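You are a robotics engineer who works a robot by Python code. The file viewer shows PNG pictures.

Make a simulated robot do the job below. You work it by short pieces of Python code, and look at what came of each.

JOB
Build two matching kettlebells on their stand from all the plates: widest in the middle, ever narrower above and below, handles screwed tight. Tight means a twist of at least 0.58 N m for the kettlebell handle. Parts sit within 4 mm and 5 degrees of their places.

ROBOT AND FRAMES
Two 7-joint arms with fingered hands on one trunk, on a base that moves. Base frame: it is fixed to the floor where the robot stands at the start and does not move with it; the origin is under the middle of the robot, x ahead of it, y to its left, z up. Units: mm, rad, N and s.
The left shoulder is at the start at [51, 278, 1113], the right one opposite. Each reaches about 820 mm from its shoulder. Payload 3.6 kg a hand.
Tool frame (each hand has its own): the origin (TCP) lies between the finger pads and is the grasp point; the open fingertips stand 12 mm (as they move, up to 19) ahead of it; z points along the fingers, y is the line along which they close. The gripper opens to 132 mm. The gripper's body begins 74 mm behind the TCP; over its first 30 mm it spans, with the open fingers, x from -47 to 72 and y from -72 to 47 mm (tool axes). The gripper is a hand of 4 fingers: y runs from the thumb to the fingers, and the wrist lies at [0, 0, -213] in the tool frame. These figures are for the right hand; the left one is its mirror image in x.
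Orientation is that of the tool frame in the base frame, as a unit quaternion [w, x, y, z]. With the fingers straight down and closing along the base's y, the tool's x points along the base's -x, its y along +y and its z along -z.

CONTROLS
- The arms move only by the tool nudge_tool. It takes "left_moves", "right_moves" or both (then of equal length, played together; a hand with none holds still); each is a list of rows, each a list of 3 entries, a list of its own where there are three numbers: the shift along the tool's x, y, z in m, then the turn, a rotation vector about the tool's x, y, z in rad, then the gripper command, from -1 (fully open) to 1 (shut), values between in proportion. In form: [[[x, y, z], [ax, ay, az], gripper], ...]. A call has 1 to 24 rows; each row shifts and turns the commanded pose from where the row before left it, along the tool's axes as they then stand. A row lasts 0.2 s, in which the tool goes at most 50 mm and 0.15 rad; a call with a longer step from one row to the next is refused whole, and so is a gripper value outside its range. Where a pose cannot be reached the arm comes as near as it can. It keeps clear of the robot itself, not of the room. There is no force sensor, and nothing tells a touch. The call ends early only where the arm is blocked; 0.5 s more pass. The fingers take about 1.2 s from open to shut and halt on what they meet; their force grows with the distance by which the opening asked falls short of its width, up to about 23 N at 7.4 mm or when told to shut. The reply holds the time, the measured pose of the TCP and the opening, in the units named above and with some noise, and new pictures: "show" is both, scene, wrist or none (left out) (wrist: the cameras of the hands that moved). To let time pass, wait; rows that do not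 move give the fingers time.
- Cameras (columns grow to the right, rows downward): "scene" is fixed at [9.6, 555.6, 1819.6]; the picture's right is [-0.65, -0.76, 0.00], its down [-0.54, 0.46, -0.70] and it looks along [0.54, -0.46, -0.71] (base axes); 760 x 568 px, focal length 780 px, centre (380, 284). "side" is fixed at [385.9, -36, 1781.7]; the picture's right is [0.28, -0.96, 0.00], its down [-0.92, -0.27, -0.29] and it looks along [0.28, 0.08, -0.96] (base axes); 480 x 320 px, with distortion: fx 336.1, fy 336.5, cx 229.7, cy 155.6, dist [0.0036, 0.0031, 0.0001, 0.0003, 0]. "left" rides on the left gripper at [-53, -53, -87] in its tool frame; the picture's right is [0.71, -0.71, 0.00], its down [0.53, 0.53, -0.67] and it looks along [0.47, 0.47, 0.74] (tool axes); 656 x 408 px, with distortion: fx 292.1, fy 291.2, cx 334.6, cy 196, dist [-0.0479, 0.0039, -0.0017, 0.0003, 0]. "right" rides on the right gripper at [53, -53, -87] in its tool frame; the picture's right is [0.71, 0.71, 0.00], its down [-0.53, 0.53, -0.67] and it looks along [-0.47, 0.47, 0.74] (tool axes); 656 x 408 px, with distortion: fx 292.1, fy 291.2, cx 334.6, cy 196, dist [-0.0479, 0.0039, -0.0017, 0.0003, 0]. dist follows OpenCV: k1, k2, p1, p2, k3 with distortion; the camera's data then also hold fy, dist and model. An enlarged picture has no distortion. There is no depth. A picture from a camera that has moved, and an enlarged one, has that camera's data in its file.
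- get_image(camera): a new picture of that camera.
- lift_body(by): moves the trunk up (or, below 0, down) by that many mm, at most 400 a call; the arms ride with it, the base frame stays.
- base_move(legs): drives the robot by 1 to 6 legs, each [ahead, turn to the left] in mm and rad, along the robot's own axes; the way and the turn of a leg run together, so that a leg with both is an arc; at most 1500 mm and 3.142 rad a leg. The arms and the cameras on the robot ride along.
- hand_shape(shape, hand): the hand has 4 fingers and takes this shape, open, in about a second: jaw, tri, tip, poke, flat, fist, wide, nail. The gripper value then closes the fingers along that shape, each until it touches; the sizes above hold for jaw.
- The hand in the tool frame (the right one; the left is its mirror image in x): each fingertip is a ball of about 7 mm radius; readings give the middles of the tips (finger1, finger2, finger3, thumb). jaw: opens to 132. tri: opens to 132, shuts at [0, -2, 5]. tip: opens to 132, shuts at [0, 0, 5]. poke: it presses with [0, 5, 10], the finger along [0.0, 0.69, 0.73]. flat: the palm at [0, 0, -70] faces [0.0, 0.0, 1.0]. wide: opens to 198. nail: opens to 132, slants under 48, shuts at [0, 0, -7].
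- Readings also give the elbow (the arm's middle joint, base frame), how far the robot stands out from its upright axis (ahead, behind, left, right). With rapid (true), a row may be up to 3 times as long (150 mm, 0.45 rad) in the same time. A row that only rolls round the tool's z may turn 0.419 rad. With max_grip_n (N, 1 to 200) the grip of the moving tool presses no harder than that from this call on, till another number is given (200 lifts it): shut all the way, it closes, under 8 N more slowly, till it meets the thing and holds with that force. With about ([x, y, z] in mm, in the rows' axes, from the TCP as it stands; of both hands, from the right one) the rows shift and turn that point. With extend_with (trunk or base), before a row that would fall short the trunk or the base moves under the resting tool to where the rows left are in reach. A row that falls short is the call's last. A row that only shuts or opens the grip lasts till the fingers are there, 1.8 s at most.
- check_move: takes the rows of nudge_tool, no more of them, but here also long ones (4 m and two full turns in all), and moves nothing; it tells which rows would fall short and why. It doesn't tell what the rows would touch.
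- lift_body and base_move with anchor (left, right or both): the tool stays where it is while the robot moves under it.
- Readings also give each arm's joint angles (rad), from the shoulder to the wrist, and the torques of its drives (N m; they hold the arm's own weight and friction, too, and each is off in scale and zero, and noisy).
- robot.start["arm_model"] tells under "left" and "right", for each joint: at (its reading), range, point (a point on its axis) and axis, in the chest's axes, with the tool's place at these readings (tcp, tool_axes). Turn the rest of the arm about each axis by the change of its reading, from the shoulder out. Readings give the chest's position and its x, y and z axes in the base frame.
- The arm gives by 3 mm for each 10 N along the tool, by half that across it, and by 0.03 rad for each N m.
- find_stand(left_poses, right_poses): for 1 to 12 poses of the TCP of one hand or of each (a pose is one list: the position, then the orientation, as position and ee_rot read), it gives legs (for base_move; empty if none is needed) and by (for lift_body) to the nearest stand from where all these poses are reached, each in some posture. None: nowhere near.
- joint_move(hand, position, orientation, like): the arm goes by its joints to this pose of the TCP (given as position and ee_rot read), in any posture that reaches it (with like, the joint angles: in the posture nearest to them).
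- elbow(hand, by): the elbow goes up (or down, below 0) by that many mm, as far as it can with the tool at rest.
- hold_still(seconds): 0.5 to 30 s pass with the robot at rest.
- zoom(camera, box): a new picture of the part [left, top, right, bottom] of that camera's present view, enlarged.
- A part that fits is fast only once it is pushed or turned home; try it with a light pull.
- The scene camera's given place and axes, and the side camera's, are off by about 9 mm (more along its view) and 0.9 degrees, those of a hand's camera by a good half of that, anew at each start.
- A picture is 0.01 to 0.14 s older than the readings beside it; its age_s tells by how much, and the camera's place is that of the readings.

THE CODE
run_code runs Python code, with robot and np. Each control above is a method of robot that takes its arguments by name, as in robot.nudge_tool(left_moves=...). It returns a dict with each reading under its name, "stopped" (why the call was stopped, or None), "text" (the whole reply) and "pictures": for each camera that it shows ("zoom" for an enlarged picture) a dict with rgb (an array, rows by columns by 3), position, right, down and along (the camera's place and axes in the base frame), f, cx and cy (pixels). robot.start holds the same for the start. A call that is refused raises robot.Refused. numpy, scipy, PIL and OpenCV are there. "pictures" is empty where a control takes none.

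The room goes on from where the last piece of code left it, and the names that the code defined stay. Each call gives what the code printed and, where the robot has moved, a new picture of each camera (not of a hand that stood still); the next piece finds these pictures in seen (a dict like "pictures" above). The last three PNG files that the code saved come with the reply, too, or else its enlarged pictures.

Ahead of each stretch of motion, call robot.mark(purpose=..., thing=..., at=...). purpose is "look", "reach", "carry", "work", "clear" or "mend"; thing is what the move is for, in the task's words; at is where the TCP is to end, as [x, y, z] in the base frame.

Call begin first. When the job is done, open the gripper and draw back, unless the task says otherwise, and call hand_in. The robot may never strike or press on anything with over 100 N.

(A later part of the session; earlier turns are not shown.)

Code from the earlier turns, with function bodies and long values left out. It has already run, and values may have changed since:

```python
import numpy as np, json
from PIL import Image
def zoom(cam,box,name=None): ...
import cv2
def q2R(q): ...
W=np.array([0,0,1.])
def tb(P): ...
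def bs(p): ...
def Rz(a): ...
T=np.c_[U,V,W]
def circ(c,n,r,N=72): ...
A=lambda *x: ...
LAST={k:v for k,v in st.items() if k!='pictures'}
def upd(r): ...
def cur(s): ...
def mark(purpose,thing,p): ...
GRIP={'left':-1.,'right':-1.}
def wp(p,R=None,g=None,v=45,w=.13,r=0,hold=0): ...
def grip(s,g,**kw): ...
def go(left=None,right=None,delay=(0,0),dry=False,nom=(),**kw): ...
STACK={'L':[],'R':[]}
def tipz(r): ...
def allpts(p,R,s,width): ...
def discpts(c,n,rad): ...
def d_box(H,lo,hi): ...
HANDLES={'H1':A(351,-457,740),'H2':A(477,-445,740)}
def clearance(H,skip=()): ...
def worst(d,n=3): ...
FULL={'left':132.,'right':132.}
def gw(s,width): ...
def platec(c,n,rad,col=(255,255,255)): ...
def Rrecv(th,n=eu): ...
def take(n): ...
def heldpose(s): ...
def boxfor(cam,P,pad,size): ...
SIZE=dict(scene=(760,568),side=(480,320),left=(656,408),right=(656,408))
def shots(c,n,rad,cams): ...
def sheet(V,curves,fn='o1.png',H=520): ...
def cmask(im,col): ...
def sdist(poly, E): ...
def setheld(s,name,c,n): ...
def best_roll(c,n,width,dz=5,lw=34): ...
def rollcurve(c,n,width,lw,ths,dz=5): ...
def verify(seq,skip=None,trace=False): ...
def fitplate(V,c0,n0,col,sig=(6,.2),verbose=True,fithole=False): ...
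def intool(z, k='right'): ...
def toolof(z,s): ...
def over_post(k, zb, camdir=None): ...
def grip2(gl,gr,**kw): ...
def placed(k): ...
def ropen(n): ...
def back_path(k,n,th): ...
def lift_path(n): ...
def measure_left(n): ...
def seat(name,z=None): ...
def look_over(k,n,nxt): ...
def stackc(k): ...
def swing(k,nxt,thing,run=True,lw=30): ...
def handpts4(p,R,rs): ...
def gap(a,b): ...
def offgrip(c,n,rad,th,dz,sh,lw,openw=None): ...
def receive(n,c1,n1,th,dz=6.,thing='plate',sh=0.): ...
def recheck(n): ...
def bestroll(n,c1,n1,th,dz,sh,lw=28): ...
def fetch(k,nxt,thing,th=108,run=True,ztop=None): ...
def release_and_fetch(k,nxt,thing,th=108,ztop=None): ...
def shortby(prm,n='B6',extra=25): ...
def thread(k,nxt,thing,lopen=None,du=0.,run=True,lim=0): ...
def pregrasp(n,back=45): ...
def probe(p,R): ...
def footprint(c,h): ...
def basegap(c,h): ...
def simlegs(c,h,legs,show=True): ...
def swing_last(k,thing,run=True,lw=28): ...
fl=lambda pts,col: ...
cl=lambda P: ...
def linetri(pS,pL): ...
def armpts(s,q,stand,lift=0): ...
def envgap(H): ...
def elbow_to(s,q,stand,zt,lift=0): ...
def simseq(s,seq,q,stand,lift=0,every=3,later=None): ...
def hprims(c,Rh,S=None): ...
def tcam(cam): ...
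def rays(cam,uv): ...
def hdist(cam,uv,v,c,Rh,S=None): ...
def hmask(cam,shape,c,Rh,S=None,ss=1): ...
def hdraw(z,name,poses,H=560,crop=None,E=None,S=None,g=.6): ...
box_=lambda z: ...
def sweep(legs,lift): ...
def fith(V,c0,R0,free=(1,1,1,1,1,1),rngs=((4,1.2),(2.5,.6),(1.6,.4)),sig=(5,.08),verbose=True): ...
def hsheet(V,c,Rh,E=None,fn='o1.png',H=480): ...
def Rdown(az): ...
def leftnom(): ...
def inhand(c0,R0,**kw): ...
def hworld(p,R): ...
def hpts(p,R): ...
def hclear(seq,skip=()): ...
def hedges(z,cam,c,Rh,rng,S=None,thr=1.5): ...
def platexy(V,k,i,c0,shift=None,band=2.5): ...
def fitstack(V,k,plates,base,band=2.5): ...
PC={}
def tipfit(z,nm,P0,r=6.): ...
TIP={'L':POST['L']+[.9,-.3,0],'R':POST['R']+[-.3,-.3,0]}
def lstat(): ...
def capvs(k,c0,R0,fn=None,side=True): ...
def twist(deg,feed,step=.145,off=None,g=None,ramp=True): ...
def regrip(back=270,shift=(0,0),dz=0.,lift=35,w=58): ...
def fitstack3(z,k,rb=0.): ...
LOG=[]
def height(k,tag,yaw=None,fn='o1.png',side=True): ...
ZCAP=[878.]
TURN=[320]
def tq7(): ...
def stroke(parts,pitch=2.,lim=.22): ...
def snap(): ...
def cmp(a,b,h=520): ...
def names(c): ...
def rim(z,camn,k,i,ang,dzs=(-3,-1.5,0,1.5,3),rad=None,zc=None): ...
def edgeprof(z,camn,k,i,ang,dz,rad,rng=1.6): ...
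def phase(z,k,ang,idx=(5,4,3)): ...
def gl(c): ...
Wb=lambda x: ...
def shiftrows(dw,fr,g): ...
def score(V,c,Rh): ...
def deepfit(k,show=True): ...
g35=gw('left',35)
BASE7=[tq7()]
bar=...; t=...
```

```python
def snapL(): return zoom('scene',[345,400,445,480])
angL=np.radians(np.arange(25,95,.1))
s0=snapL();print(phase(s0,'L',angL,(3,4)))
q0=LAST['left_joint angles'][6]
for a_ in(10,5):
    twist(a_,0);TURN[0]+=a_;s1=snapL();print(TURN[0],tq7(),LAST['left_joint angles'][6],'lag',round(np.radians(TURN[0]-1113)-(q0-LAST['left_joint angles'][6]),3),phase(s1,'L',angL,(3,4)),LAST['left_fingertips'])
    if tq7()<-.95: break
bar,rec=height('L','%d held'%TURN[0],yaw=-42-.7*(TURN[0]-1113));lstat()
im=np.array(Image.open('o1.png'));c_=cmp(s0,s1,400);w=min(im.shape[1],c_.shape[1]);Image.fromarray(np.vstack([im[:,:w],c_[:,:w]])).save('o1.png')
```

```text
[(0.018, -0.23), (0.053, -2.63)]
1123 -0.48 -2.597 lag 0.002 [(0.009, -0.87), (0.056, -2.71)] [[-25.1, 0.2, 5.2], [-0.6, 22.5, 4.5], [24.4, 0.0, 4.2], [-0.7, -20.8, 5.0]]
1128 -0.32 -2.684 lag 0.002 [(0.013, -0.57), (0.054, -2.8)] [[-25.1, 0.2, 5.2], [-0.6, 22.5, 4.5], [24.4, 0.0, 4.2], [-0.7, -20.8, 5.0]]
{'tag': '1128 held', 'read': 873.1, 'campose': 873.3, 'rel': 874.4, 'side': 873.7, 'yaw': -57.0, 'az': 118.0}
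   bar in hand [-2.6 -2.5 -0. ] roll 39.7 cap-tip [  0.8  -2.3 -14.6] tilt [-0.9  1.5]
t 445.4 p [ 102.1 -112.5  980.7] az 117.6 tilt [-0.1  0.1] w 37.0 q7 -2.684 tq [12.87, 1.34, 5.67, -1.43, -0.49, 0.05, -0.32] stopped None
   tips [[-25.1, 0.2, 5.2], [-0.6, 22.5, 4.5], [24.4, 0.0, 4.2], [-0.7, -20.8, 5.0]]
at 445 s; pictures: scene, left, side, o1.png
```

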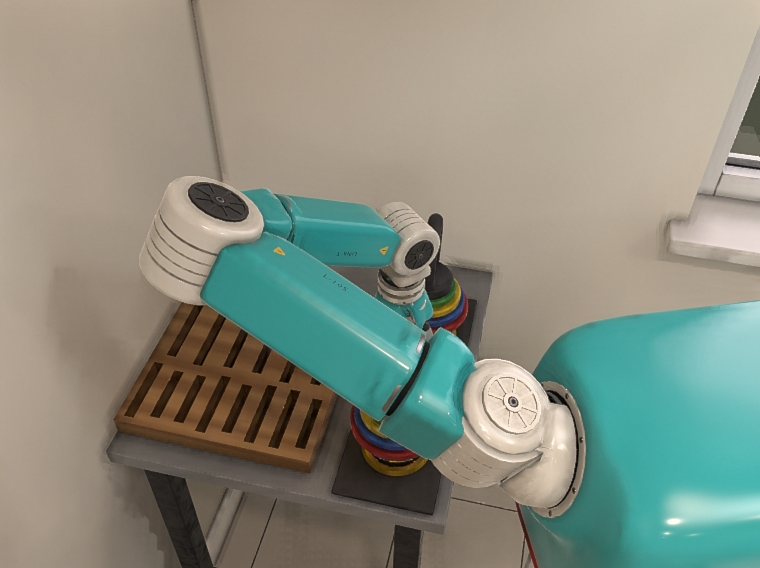

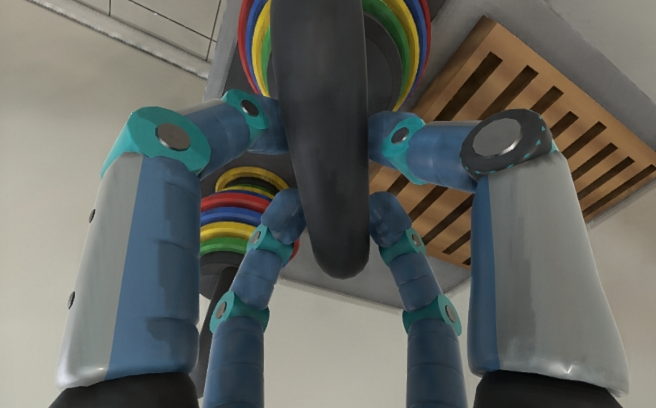

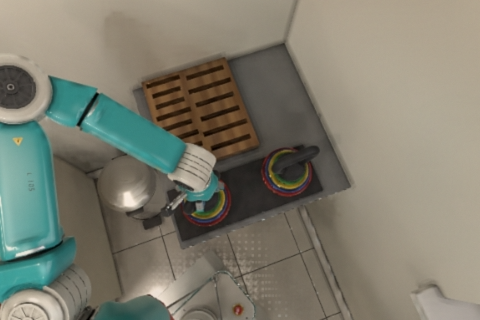

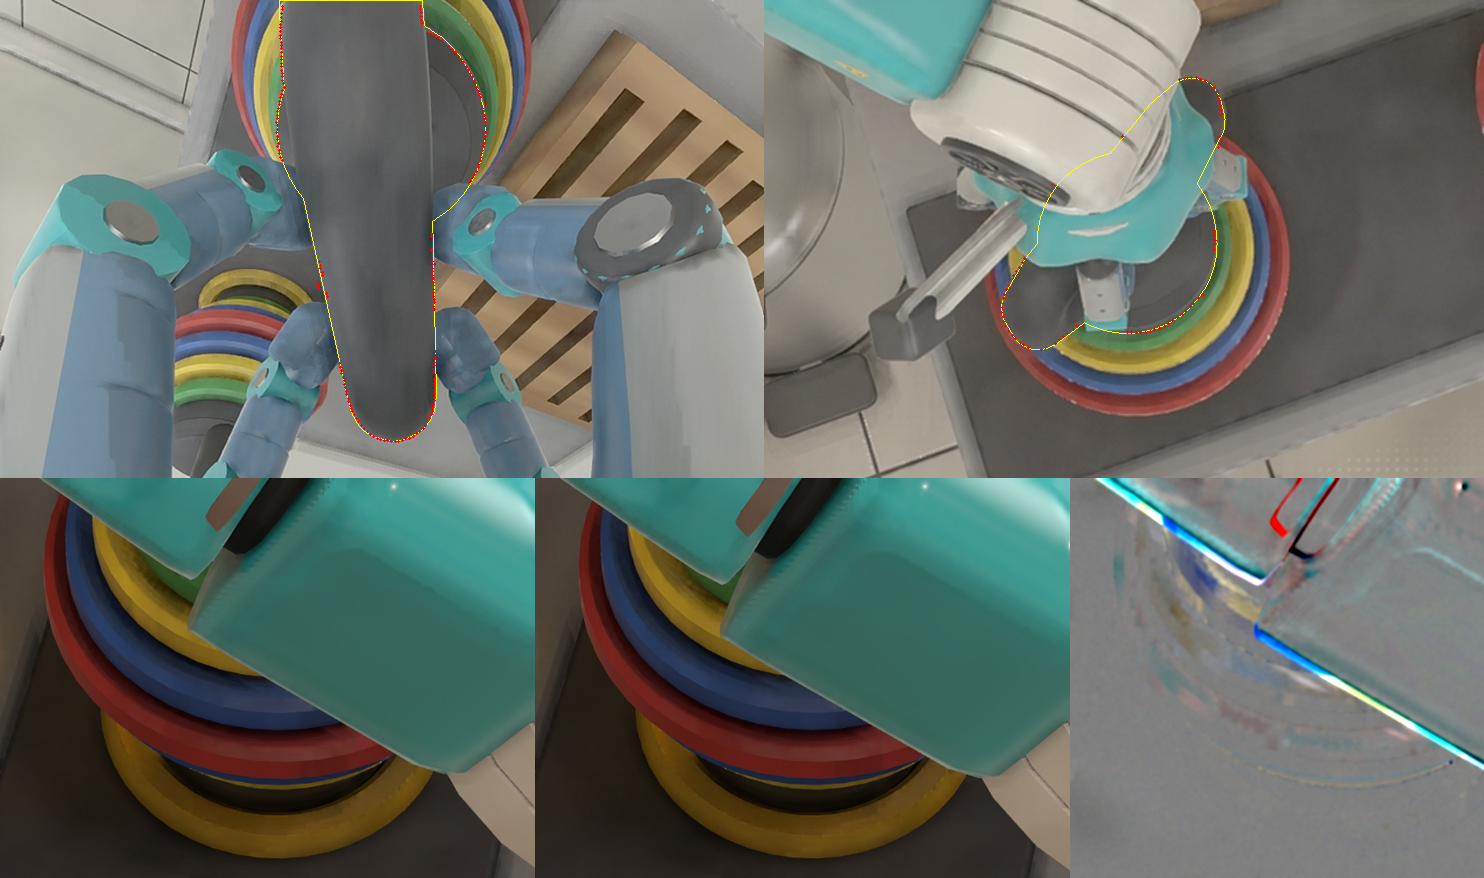

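```python
for a_ in(8,6):
    twist(a_,0);TURN[0]+=a_;s1=snapL();print(TURN[0],tq7(),LAST['left_joint angles'][6],'lag',round(np.radians(TURN[0]-1113)-(q0-LAST['left_joint angles'][6]),3),phase(s1,'L',angL,(3,4)),LAST['left_fingertips'])
    if tq7()<-.92: break
bar,rec=height('L','%d held'%TURN[0],yaw=-57-.8*(TURN[0]-1128));lstat()
im=np.array(Image.open('o1.png'));c_=cmp(s0,s1,400);w=min(im.shape[1],c_.shape[1]);Image.fromarray(np.vstack([im[:,:w],c_[:,:w]])).save('o1.png')
```

```text
1136 -0.43 -2.822 lag 0.003 [(0.014, -0.9), (0.054, -2.92)] [[-25.1, 0.2, 5.2], [-0.6, 22.5, 4.5], [24.4, 0.0, 4.2], [-0.7, -20.8, 5.0]]
1142 -0.64 -2.923 lag 0.007 [(0.014, -1.54), (0.05, -2.92)] [[-26.4, 0.0, 3.5], [0.5, 20.5, 4.0], [24.4, 0.0, 4.2], [-0.7, -20.8, 5.0]]
{'tag': '1142 held', 'read': 874.1, 'campose': 873.0, 'rel': 874.4, 'side': 872.8, 'yaw': -69.4, 'az': 104.0}
   bar in hand [-2.9 -2.5 -0.1] roll 38.3 cap-tip [  0.6  -2.7 -14.6] tilt [-0.6  1.8]
t 446.9 p [ 101.6 -112.5  981.6] az 103.8 tilt [-0.2 -0. ] w 37.3 q7 -2.923 tq [12.95, 0.93, 6.21, -1.75, -0.61, 0.33, -0.64] stopped None
   tips [[-26.4, 0.0, 3.5], [0.5, 20.5, 4.0], [24.4, 0.0, 4.2], [-0.7, -20.8, 5.0]]
at 447 s; pictures: scene, left, side, o1.png
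```

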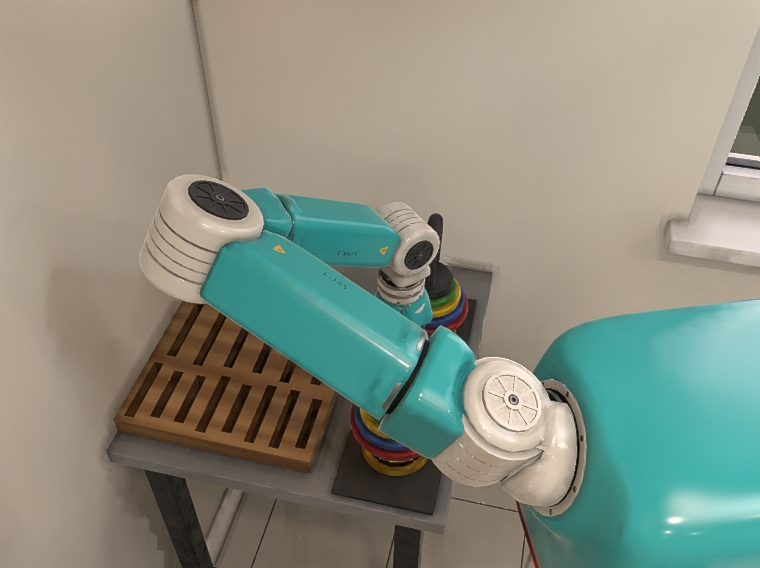

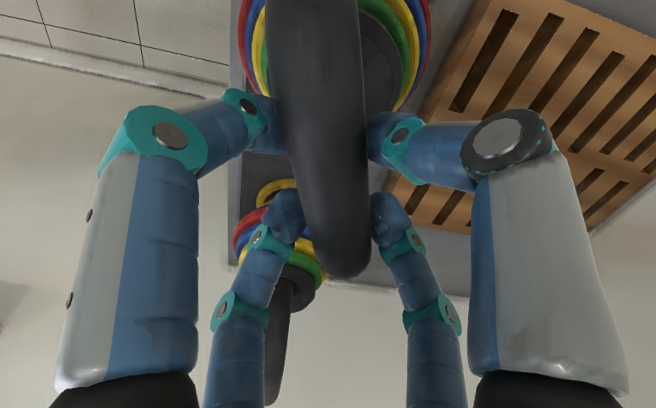

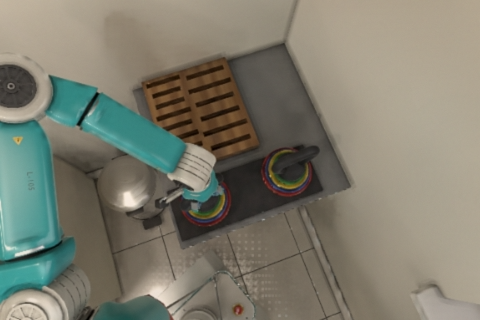

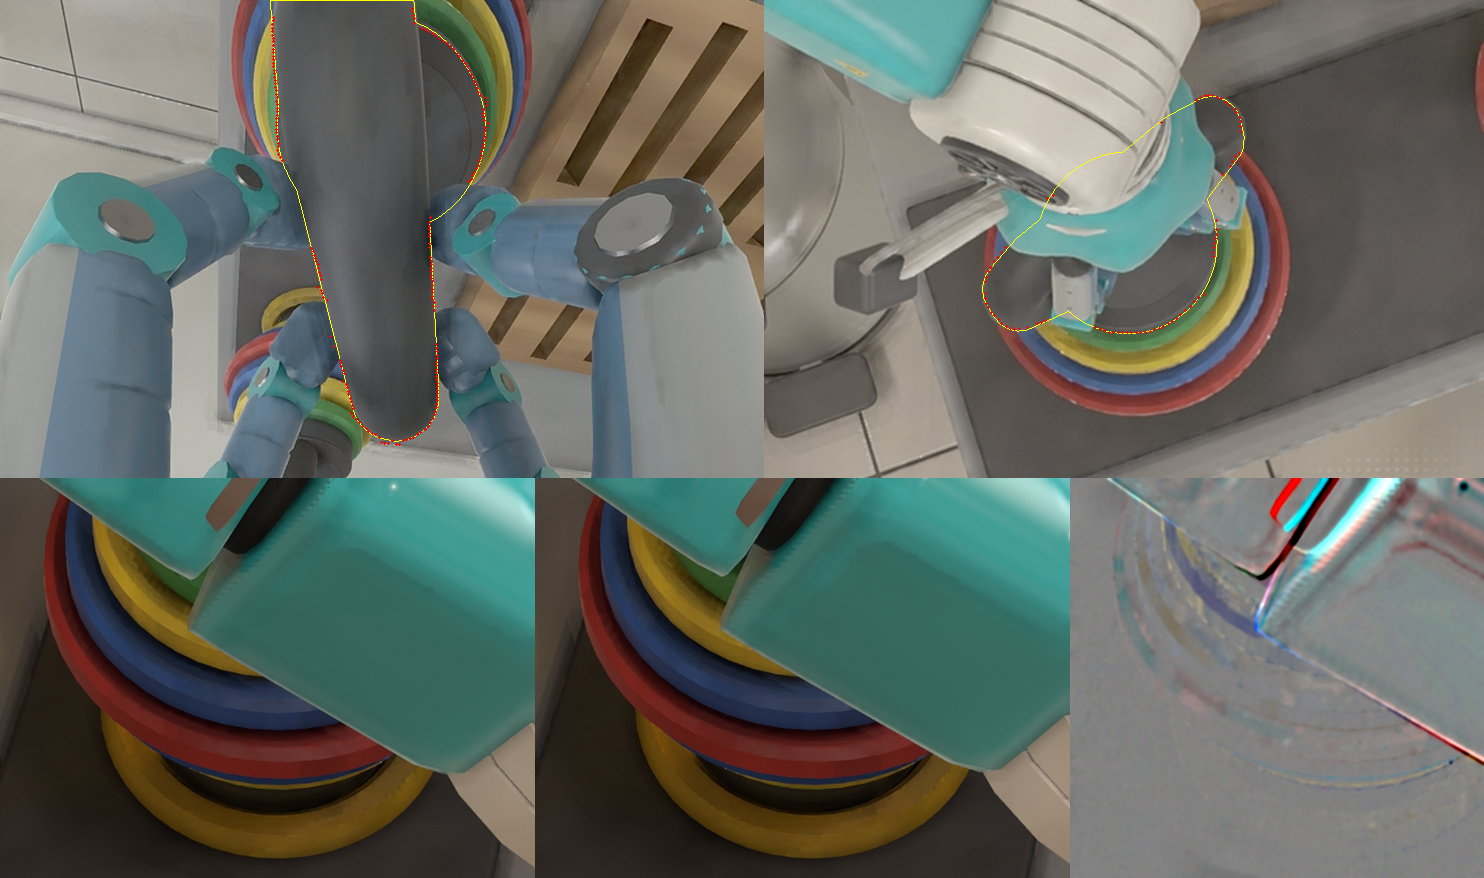

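```python
for a_ in(3,6,9,12,15):
    t=robot.check_move(left_moves=[[[0,0,0],[0,0,float(np.radians(3))],g35]]*(a_//3))['text'];print(a_,t[:330].replace('\n',' | '))
print(LAST["left joints allow a turn about the tool's z of"])
```

```text
3 every row is in reach | left fingertips at the last pose, as now bent (base frame): [[490.0, 63.0, 978.0], [516.0, 42.0, 978.0], [540.0, 63.0, 978.0], [516.0, 84.0, 978.0]]
6 every row is in reach | left fingertips at the last pose, as now bent (base frame): [[490.0, 64.0, 978.0], [515.0, 42.0, 978.0], [540.0, 62.0, 978.0], [517.0, 84.0, 978.0]]
9 left hand would fall short: row 3 (row 3: joint 7 at its end (1 is at the shoulder); short by 2.0 mm and 0.052 rad; another posture of the arm reaches the last pose; with extend_with the robot looks for a place from which the rows are in reach) | left fingertips at the last pose, as now bent (base frame): [[490.0, 65.0, 978.0], [5
12 left hand would fall short: row 3 (row 3: joint 7 at its end (1 is at the shoulder); short by 2.0 mm and 0.052 rad; another posture of the arm reaches the last pose; with extend_with the robot looks for a place from which the rows are in reach) | left fingertips at the last pose, as now bent (base frame): [[490.0, 67.0, 978.0], [5
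15 left hand would fall short: row 3 (row 3: joint 7 at its end (1 is at the shoulder); short by 2.0 mm and 0.052 rad; another posture of the arm reaches the last pose; with extend_with the robot looks for a place from which the rows are in reach) | left fingertips at the last pose, as now bent (base frame): [[491.0, 68.0, 978.0], [5
[0.0, -5.934]
at 447 s; pictures: scene, side
```

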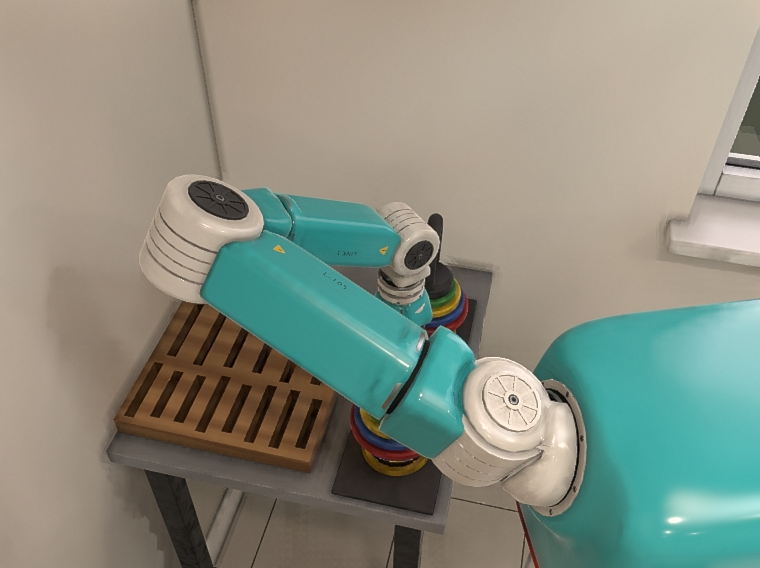

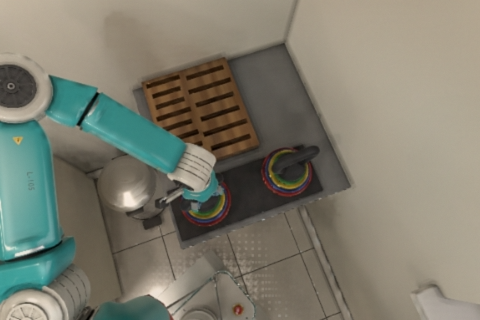

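```python
regrip(96.5);lstat()
bar,rec=height('L','1142 open',yaw=-69.4)
if np.hypot(*bar[:2])<3.5 and -2<bar[2]<5:
    grip('left',gw('left',34));print(tq7(),LAST['left_grip_width']);q0=LAST['left_joint angles'][6];tot=0;s0=snapL()
    for a_ in(12,6):
        twist(a_,0);tot+=a_;s1=snapL();print(tot,tq7(),LAST['left_joint angles'][6],'lag',round(np.radians(tot)-(q0-LAST['left_joint angles'][6]),3),phase(s1,'L',angL,(3,4)),LAST['left_fingertips'])
        bar,rec=height('L','+%d held'%tot,yaw=-69.4-.4*tot)
        if tq7()<-1.1: break
    lstat()
```

```text
t 450.3 p [ 102.6 -113.8  983. ] az -160.5 tilt [0.1 0. ] w 58.5 q7 -1.257 tq [11.0, 1.03, 4.09, -0.61, 0.03, -0.07, -0.09] stopped None
   tips [[-34.6, -0.4, 4.8], [0.0, 34.9, 5.5], [36.6, 0.0, 4.6], [0.4, -35.0, 5.6]]
{'tag': '1142 open', 'read': 874.0, 'campose': 874.0, 'rel': 874.3, 'side': 872.5, 'yaw': -69.4, 'az': -160.0}
   bar in hand [ 0.3 -2.1  1.4] roll 43.9 cap-tip [  0.6  -1.2 -14.7] tilt [0.2 0.5]
-0.09 39.0
12 -0.77 -1.447 lag 0.015 [(0.019, -1.2), (0.054, -3.07)] [[-22.3, -0.3, 3.1], [0.0, 23.1, 4.9], [21.3, -0.4, 2.6], [-0.1, -24.4, 4.2]]
{'tag': '+12 held', 'read': 873.7, 'campose': 874.3, 'rel': 874.1, 'side': 872.8, 'yaw': -76.9, 'az': -171.0}
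   bar in hand [ 1.3 -2.5  0.6] roll 40.6 cap-tip [  0.5  -1.2 -14.9] tilt [0.4 1. ]
18 -0.96 -1.546 lag 0.021 [(0.017, -1.72), (0.053, -3.23)] [[-20.8, -0.1, 3.0], [0.0, 23.1, 4.9], [21.3, -0.4, 2.6], [-0.1, -24.4, 4.2]]
{'tag': '+18 held', 'read': 873.2, 'campose': 873.1, 'rel': 873.5, 'side': 871.4, 'yaw': -82.1, 'az': -177.0}
   bar in hand [ 1.8 -2.5  0.9] roll 39.9 cap-tip [  0.7  -1.4 -15.5] tilt [0.7 0.9]
t 453.2 p [ 101.5 -113.4  981.7] az -177.1 tilt [-0.1 -0.1] w 38.9 q7 -1.546 tq [11.37, 0.13, 4.98, -0.35, -0.34, 0.58, -0.96] stopped None
   tips [[-20.8, -0.1, 3.0], [0.0, 23.1, 4.9], [21.3, -0.4, 2.6], [-0.1, -24.4, 4.2]]
at 453 s; pictures: scene, left, side, o1.png
```

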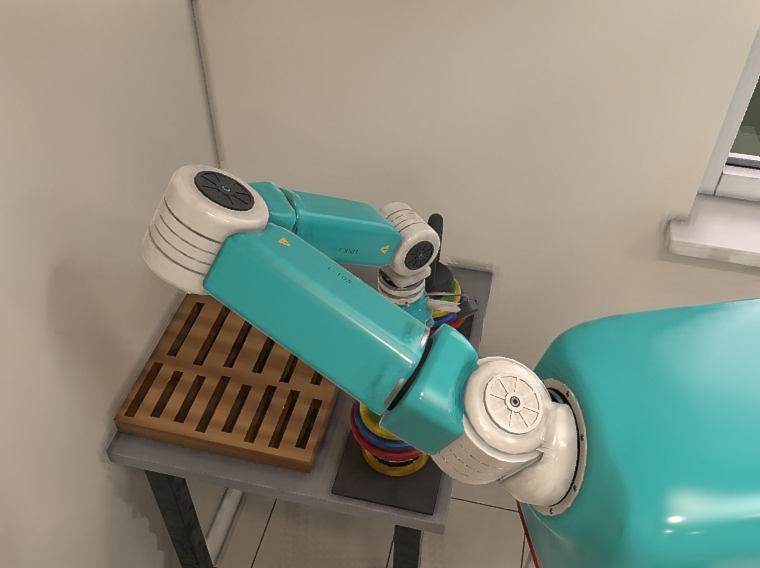

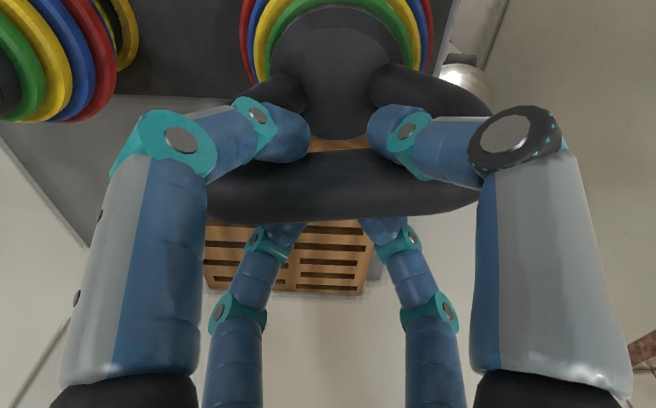

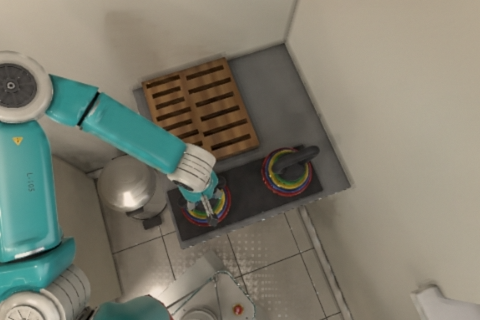

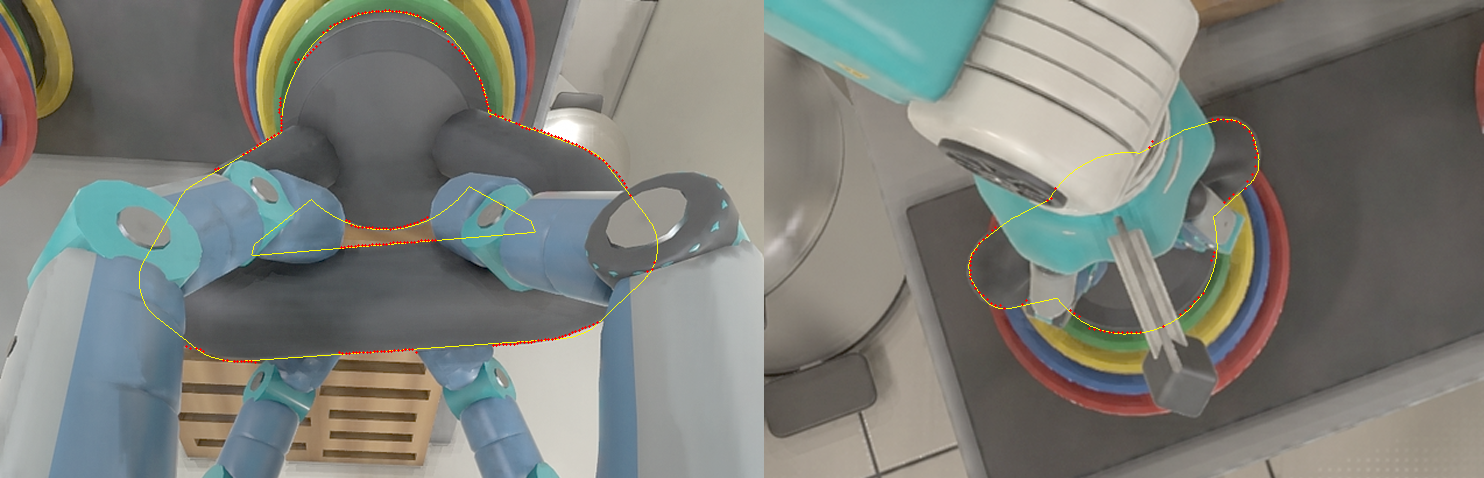

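```python
twist(7,0);tot+=7;s1=snapL();print(tot,tq7(),LAST['left_joint angles'][6],'lag',round(np.radians(tot)-(q0-LAST['left_joint angles'][6]),3),phase(s1,'L',angL,(3,4)),LAST['left_fingertips'])
bar,rec=height('L','+%d held'%tot,yaw=-87);lstat()
# tool-roll lag history from the logged replies
for r_ in [x for x in LOG if 'left_ee_rot' in x][-48:]:
    R_=T.T@q2R(r_['left_ee_rot']);print(r_['clock'],'%.2f'%np.degrees(np.arctan2(*(R_@A(-1,-1,0))[1::-1])),r_['left_joint torques'][6],r_['left_grip_width'],end=' | ')
```

```text
25 -1.09 -1.66 lag 0.029 [(0.019, -2.01), (0.053, -3.3)] [[-20.8, -0.1, 3.0], [0.0, 23.1, 4.9], [19.8, 0.3, 2.9], [-0.1, -24.4, 4.2]]
{'tag': '+25 held', 'read': 873.3, 'campose': 874.1, 'rel': 873.6, 'side': 871.6, 'yaw': -87.6, 'az': 176.0}
   bar in hand [ 1.1 -1.9  0.5] roll 38.9 cap-tip [  0.5  -1.2 -15.4] tilt [0.7 0.5]
t 453.8 p [ 101.3 -113.4  981.5] az 176.3 tilt [-0.1  0.1] w 38.9 q7 -1.66 tq [11.39, 0.82, 5.01, -0.11, -0.54, 0.54, -1.09] stopped None
   tips [[-20.8, -0.1, 3.0], [0.0, 23.1, 4.9], [19.8, 0.3, 2.9], [-0.1, -24.4, 4.2]]
351.2 -134.99 -0.2 39.3 | 352.6 154.91 -0.22 39.3 | 353.8 89.86 -0.2 39.1 | 359.2 -0.19 -0.12 59.0 | 361.1 -0.19 -0.11 36.1 | 362.6 -69.84 -0.1 37.1 | 363.9 -135.14 -0.18 37.7 | 365.2 160.20 -0.11 36.6 | 366.7 90.88 -0.68 36.8 | 367.4 86.16 -0.91 36.8 | 368.1 82.94 -0.9 37.0 | 369.1 89.28 -0.13 65.6 | 374.0 -167.95 -0.06 65.6 | 375.1 -167.95 -0.07 65.6 | 376.9 -167.95 -0.12 31.8 | 382.3 -38.28 -0.13 31.3 | 384.6 -38.17 -0.09 31.5 | 389.3 75.00 -0.12 30.9 | 390.2 75.00 -0.08 30.9 | 391.5 75.00 -0.06 30.6 | 396.1 109.01 -0.03 18.2 | 400.8 75.02 -0.04 17.3 | 401.7 75.14 -0.05 16.8 | 403.2 75.14 -0.06 16.8 | 407.9 106.94 -0.23 16.0 | 413.0 17.24 -0.11 57.5 | 415.3 17.24 -0.1 37.1 | 419.3 106.83 -0.19 37.1 | 424.1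 17.08 -0.08 58.1 | 425.4 16.91 -0.16 38.7 | 428.1 -142.89 -0.24 38.5 | 430.3 106.94 -0.21 38.4 | 435.8 16.83 -0.08 56.9 | 437.8 16.91 -0.11 38.3 | 439.3 -52.86 -0.11 37.9 | 440.6 -113.15 -0.21 36.6 | 441.8 -163.33 -0.13 37.4 | 442.9 157.11 -0.22 37.7 | 443.8 132.62 -0.45 37.3 | 444.7 122.80 -0.48 37.2 | 445.4 117.56 -0.32 37.0 | 446.1 109.70 -0.43 37.0 | 446.9 103.84 -0.64 37.3 | 450.3 -160.49 -0.09 58.5 | 451.6 -160.49 -0.09 39.0 | 452.5 -171.44 -0.77 38.2 | 453.2 -177.11 -0.96 38.9 | 453.8 176.30 -1.09 38.9 |
at 454 s; pictures: scene, left, side, o1.png
```

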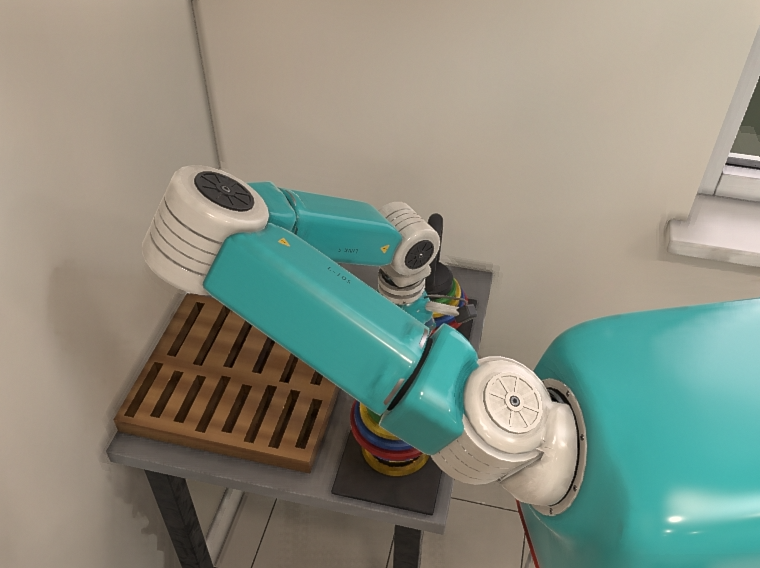

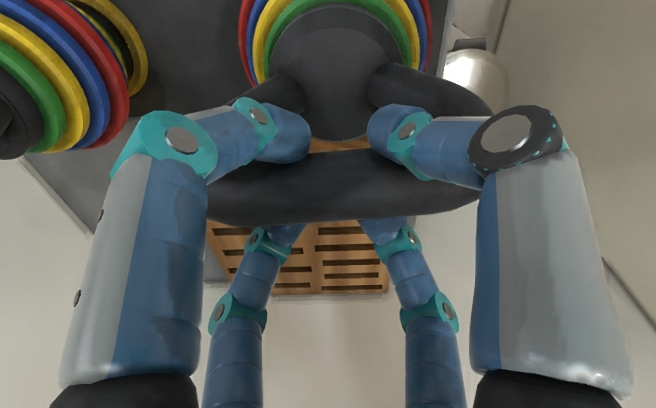

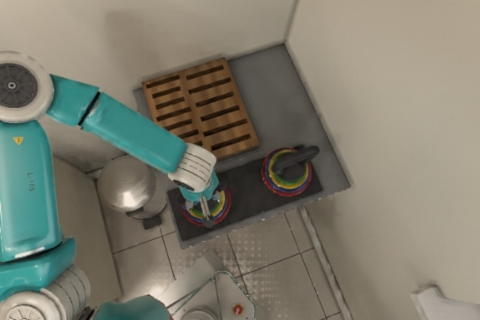

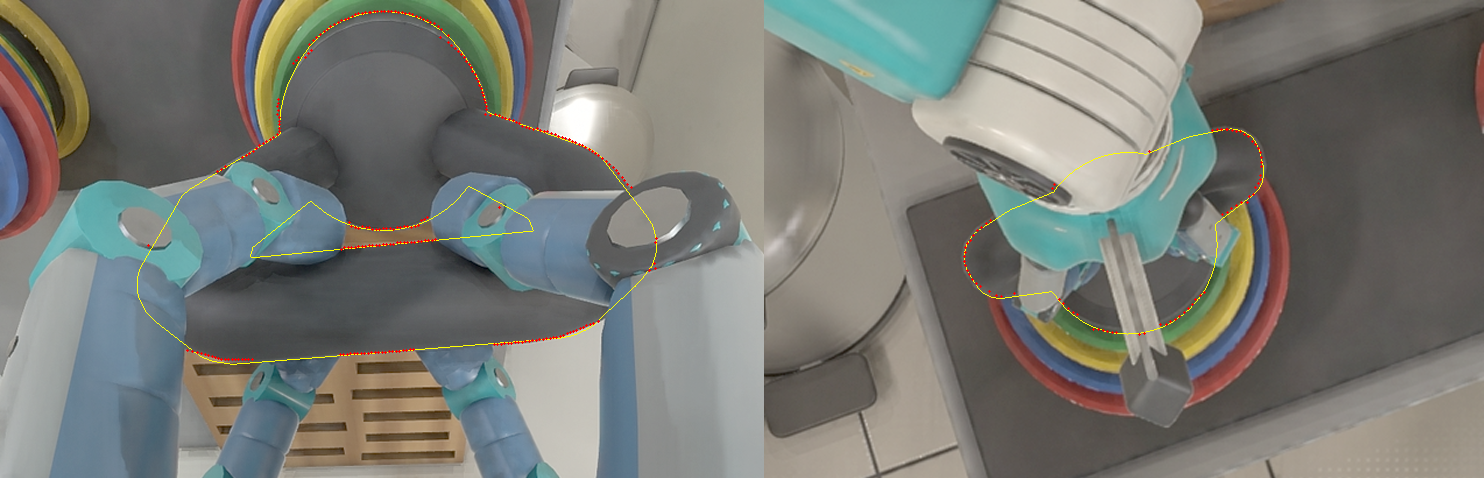

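```python
for r_ in [x for x in LOG if 'left_ee_rot' in x][-56:]:
    tq=r_['left_joint torques']
    if r_['left_grip_width']<45 and r_['left_position'][2]<990 and r_['left_position'][2]>950: print(r_['clock'],tb(r_['left_position']).round(1),'tq1 %.1f side %.2f tq7 %.2f'%(tq[0],np.hypot(tq[4]-.05,tq[5]),-tq[6]-.09))
```

```text
338.4 [  99.3 -363.1  984.1] tq1 12.5 side 0.10 tq7 -0.03
340.8 [ 100.  -362.4  977.7] tq1 17.1 side 0.48 tq7 0.10
342.7 [ 100.7 -363.2  973.6] tq1 18.8 side 0.40 tq7 0.08
349.1 [ 100.1 -363.2  985.3] tq1 14.0 side 0.32 tq7 0.08
351.2 [ 101.7 -363.7  984.6] tq1 14.1 side 0.41 tq7 0.11
352.6 [ 101.8 -363.9  984.1] tq1 13.1 side 0.52 tq7 0.13
353.8 [ 100.4 -364.6  982.9] tq1 13.7 side 0.53 tq7 0.11
361.1 [ 100.7 -363.3  982.5] tq1 13.2 side 0.15 tq7 0.02
362.6 [ 100.7 -363.7  982. ] tq1 12.9 side 0.16 tq7 0.01
363.9 [ 101.1 -363.6  983.5] tq1 12.3 side 0.20 tq7 0.09
365.2 [ 100.9 -363.1  982.7] tq1 12.8 side 0.14 tq7 0.02
366.7 [ 102.  -363.1  980.5] tq1 13.5 side 0.06 tq7 0.59
367.4 [ 102.  -363.   980.1] tq1 14.2 side 0.46 tq7 0.82
368.1 [ 102.  -363.   980.3] tq1 13.5 side 0.41 tq7 0.81
391.5 [ 101.4 -112.8  980.8] tq1 14.3 side 0.40 tq7 -0.03
396.1 [ 102.  -113.5  978.1] tq1 13.2 side 0.09 tq7 -0.06
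400.8 [ 102.6 -111.4  985.5] tq1 13.4 side 0.11 tq7 -0.05
401.7 [  98. -108.  982.] tq1 14.1 side 0.11 tq7 -0.04
403.2 [ 103.4 -112.3  967.9] tq1 10.5 side 0.92 tq7 -0.03
407.9 [ 100.2 -109.9  963.2] tq1 10.1 side 0.51 tq7 0.14
415.3 [ 100.  -112.9  986.6] tq1 11.9 side 0.29 tq7 0.01
419.3 [ 100.9 -113.2  984.9] tq1 12.5 side 0.73 tq7 0.10
425.4 [  99.8 -112.1  984.9] tq1 11.5 side 0.54 tq7 0.07
428.1 [ 101.2 -112.8  984.2] tq1 11.7 side 0.84 tq7 0.15
430.3 [ 101.5 -112.1  982.5] tq1 11.5 side 0.91 tq7 0.12
437.8 [ 101.7 -112.3  984.1] tq1 12.1 side 0.20 tq7 0.02
439.3 [ 100.8 -114.3  982.8] tq1 11.3 side 0.39 tq7 0.02
440.6 [ 101.2 -112.5  982.5] tq1 11.0 side 0.84 tq7 0.12
441.8 [ 100.9 -112.9  982.3] tq1 12.4 side 0.98 tq7 0.04
442.9 [ 101.2 -112.5  982. ] tq1 11.5 side 0.82 tq7 0.13
443.8 [ 101.9 -112.3  980.6] tq1 12.2 side 0.76 tq7 0.36
444.7 [ 102.1 -112.5  980.5] tq1 13.1 side 0.65 tq7 0.39
445.4 [ 102.1 -112.5  980.7] tq1 12.9 side 0.54 tq7 0.23
446.1 [ 102.1 -112.6  980.5] tq1 13.5 side 0.52 tq7 0.34
446.9 [ 101.6 -112.5  981.6] tq1 12.9 side 0.74 tq7 0.55
451.6 [ 101.5 -113.3  981.7] tq1 11.0 side 0.24 tq7 0.00
452.5 [ 101.5 -113.4  981.9] tq1 11.6 side 0.62 tq7 0.68
453.2 [ 101.5 -113.4  981.7] tq1 11.4 side 0.70 tq7 0.87
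453.8 [ 101.3 -113.4  981.5] tq1 11.4 side 0.80 tq7 1.00
at 454 s; pictures: none, as the robot has not moved
```

```python
p,R=cur('left');HANDLES['onL']=A(100.5,-113,874)
PE=A(250,-75,1090);mark('clear','kettlebell handle (second, tight)',PE)
g66=gw('left',66);g0=GRIP['left'];GRIP['left']=g66
WC=[wp([p[0],p[1],1045],Rdown(183),g66,v=28,r=25),wp(PE,Rdown(190),gw('left',90))]
seq=go(left=WC,dry=True)['left'];GRIP['left']=g0
print([worst(clearance(allpts(pp,RR,'left',FULL['left']*(1-g)/2)))[0] for pp,RR,g in seq])
r=upd(robot.nudge_tool(left_moves=[[[0,0,0],[0,0,-.05],g66],[[0,0,-.003],[0,0,-.06],g66]]));GRIP['left']=g66;lstat()
if not r['stopped'] and LAST['left_grip_width']>55:
    go(left=WC);lstat()
```

```text
8 rows {'left': 8} every row is in reach left 
[('onL', -5.9), ('onL', 1.7), ('onL', 26.6), ('onL', 42.0), ('onL', 55.0), ('onL', 80.6), ('onL', 102.0), ('onL', 109.6)]
t 455.3 p [ 101.5 -113.3  983. ] az -179.4 tilt [-0.1  0.1] w 65.5 q7 -1.592 tq [9.97, 0.95, 3.94, -0.58, -0.01, -0.01, -0.04] stopped None
   tips [[-39.7, -1.1, 5.5], [0.0, 39.7, 5.2], [39.9, 0.1, 6.2], [-0.4, -39.9, 6.0]]
left rows 8 err [0.4 1.4 1.4] rot deg [-0.32 -0.17  0.35]
t 457.9 p [ 250.4  -73.6 1091.4] az -169.7 tilt [ 0.2 -0.3] w 88.9 q7 -2.058 tq [8.13, -3.13, 5.1, -1.66, 0.18, 0.07, -0.11] stopped None
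   tips [[-52.5, -0.3, 4.1], [-0.5, 51.6, 4.9], [51.4, 0.3, 5.0], [0.5, -51.9, 5.2]]
at 458 s; pictures: scene, left, side
```

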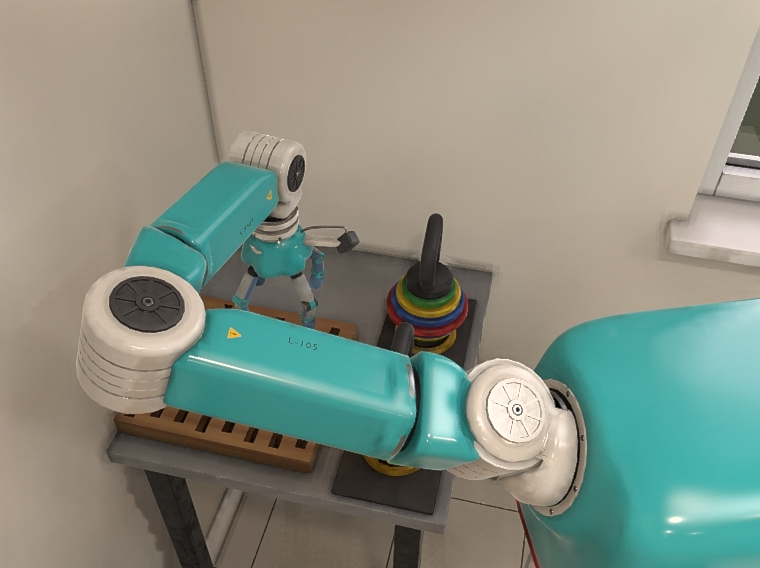

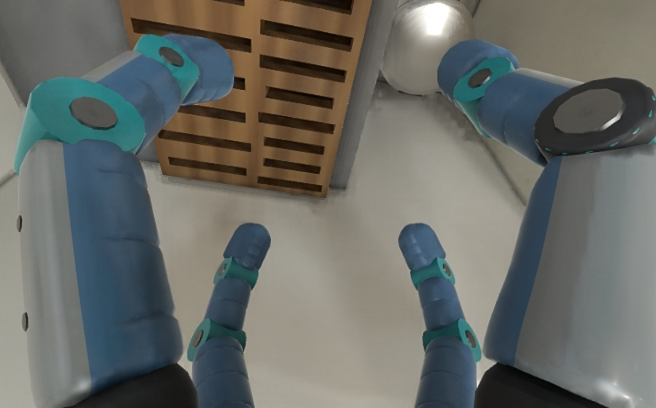

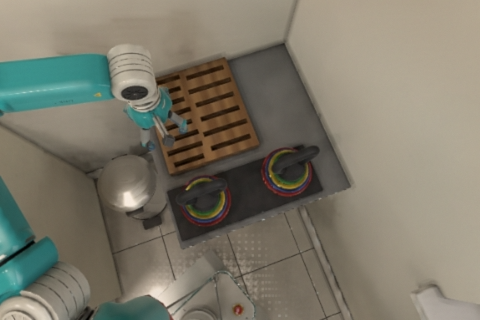

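```python
ims=[]
for k,yw in(('L',-87.6),('R',-86.5)):
    zs=zoom('side',boxfor('side',np.vstack([circ(bs([*TIP[k][:2],830]),W,82),circ(bs([*TIP[k][:2],1000]),W,70)]),4,SIZE['side']))
    zc_=zoom('scene',boxfor('scene',np.vstack([circ(bs([*TIP[k][:2],750]),W,75),circ(bs([*TIP[k][:2],1000]),W,70)]),4,SIZE['scene']))
    c,Rh,E=fith({'side':zs,'scene':zc_},A(*TIP[k][:2],875),Rz(np.radians(yw)))
    print(k,'cap - post',(c-TIP[k])[:2].round(1),'stack shift',fitstack({'side':zs},k,[3,4,5,6],PC[k],band=3)[:2].round(1),STACK[k])
    ims.append(np.hstack([hdraw(zs,'side',[(c,Rh)],400,E=E.get('side')),hdraw(zc_,'scene',[(c,Rh)],400,E=E.get('scene'))]))
st=robot.start['pictures'];now=robot.get_image(camera='side')['pictures']['side']['rgb']
ims.append(np.hstack([cv2.resize(st['side']['rgb'],(570,380)),cv2.resize(now,(570,380))]))
w=max(i.shape[1] for i in ims);Image.fromarray(np.vstack([np.pad(i,((0,0),(0,w-i.shape[1]),(0,0))) for i in ims])).save('o1.png')
```

```text
cap [ 100.8 -112.5  875.7] bar [ 100.4 -113.6  983.4] yaw -88.0 tilt [-0.2 -0.6] {'side': (87, 140), 'scene': (49, 68)}
L cap - post [0.3 0.2] stack shift [0.3 1. ] ['G7', 'Y3', 'B4', 'R5', 'B6', 'Y8', 'G4']
cap [ 100.3 -362.8  875.4] bar [ 100.2 -363.3  983.1] yaw -86.5 tilt [-0.  -0.3] {'side': (101, 139), 'scene': (205, 231)}
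R cap - post [0.3 0.1] stack shift [0.2 0.2] ['G1', 'Y2', 'B1', 'R2', 'B3', 'Y5', 'G6']
at 458 s; pictures: o1.png
```

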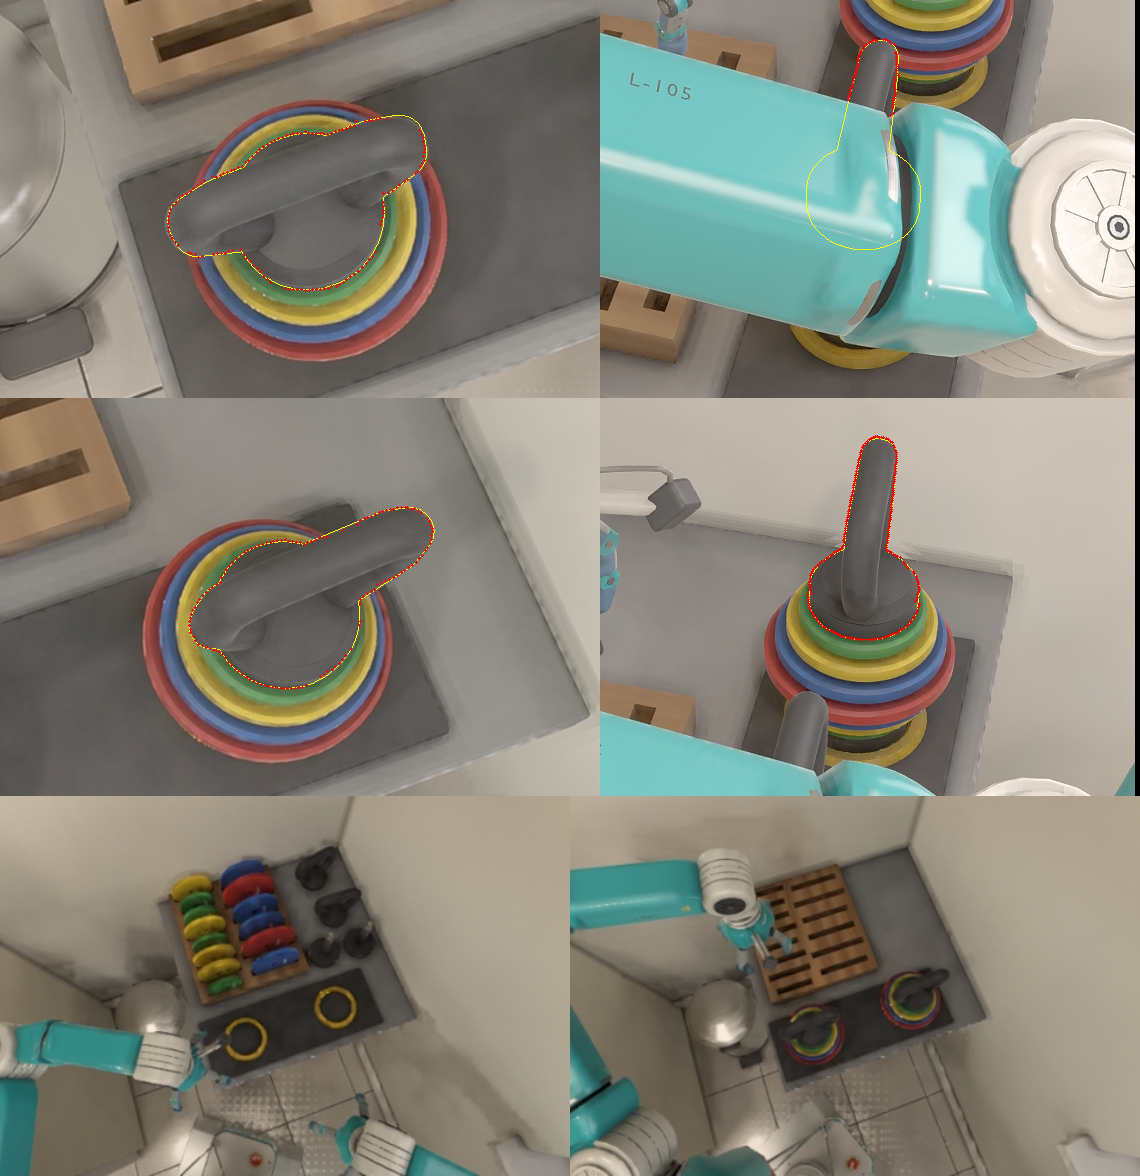

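Request:
hand_in()

```text
Handed in.
```

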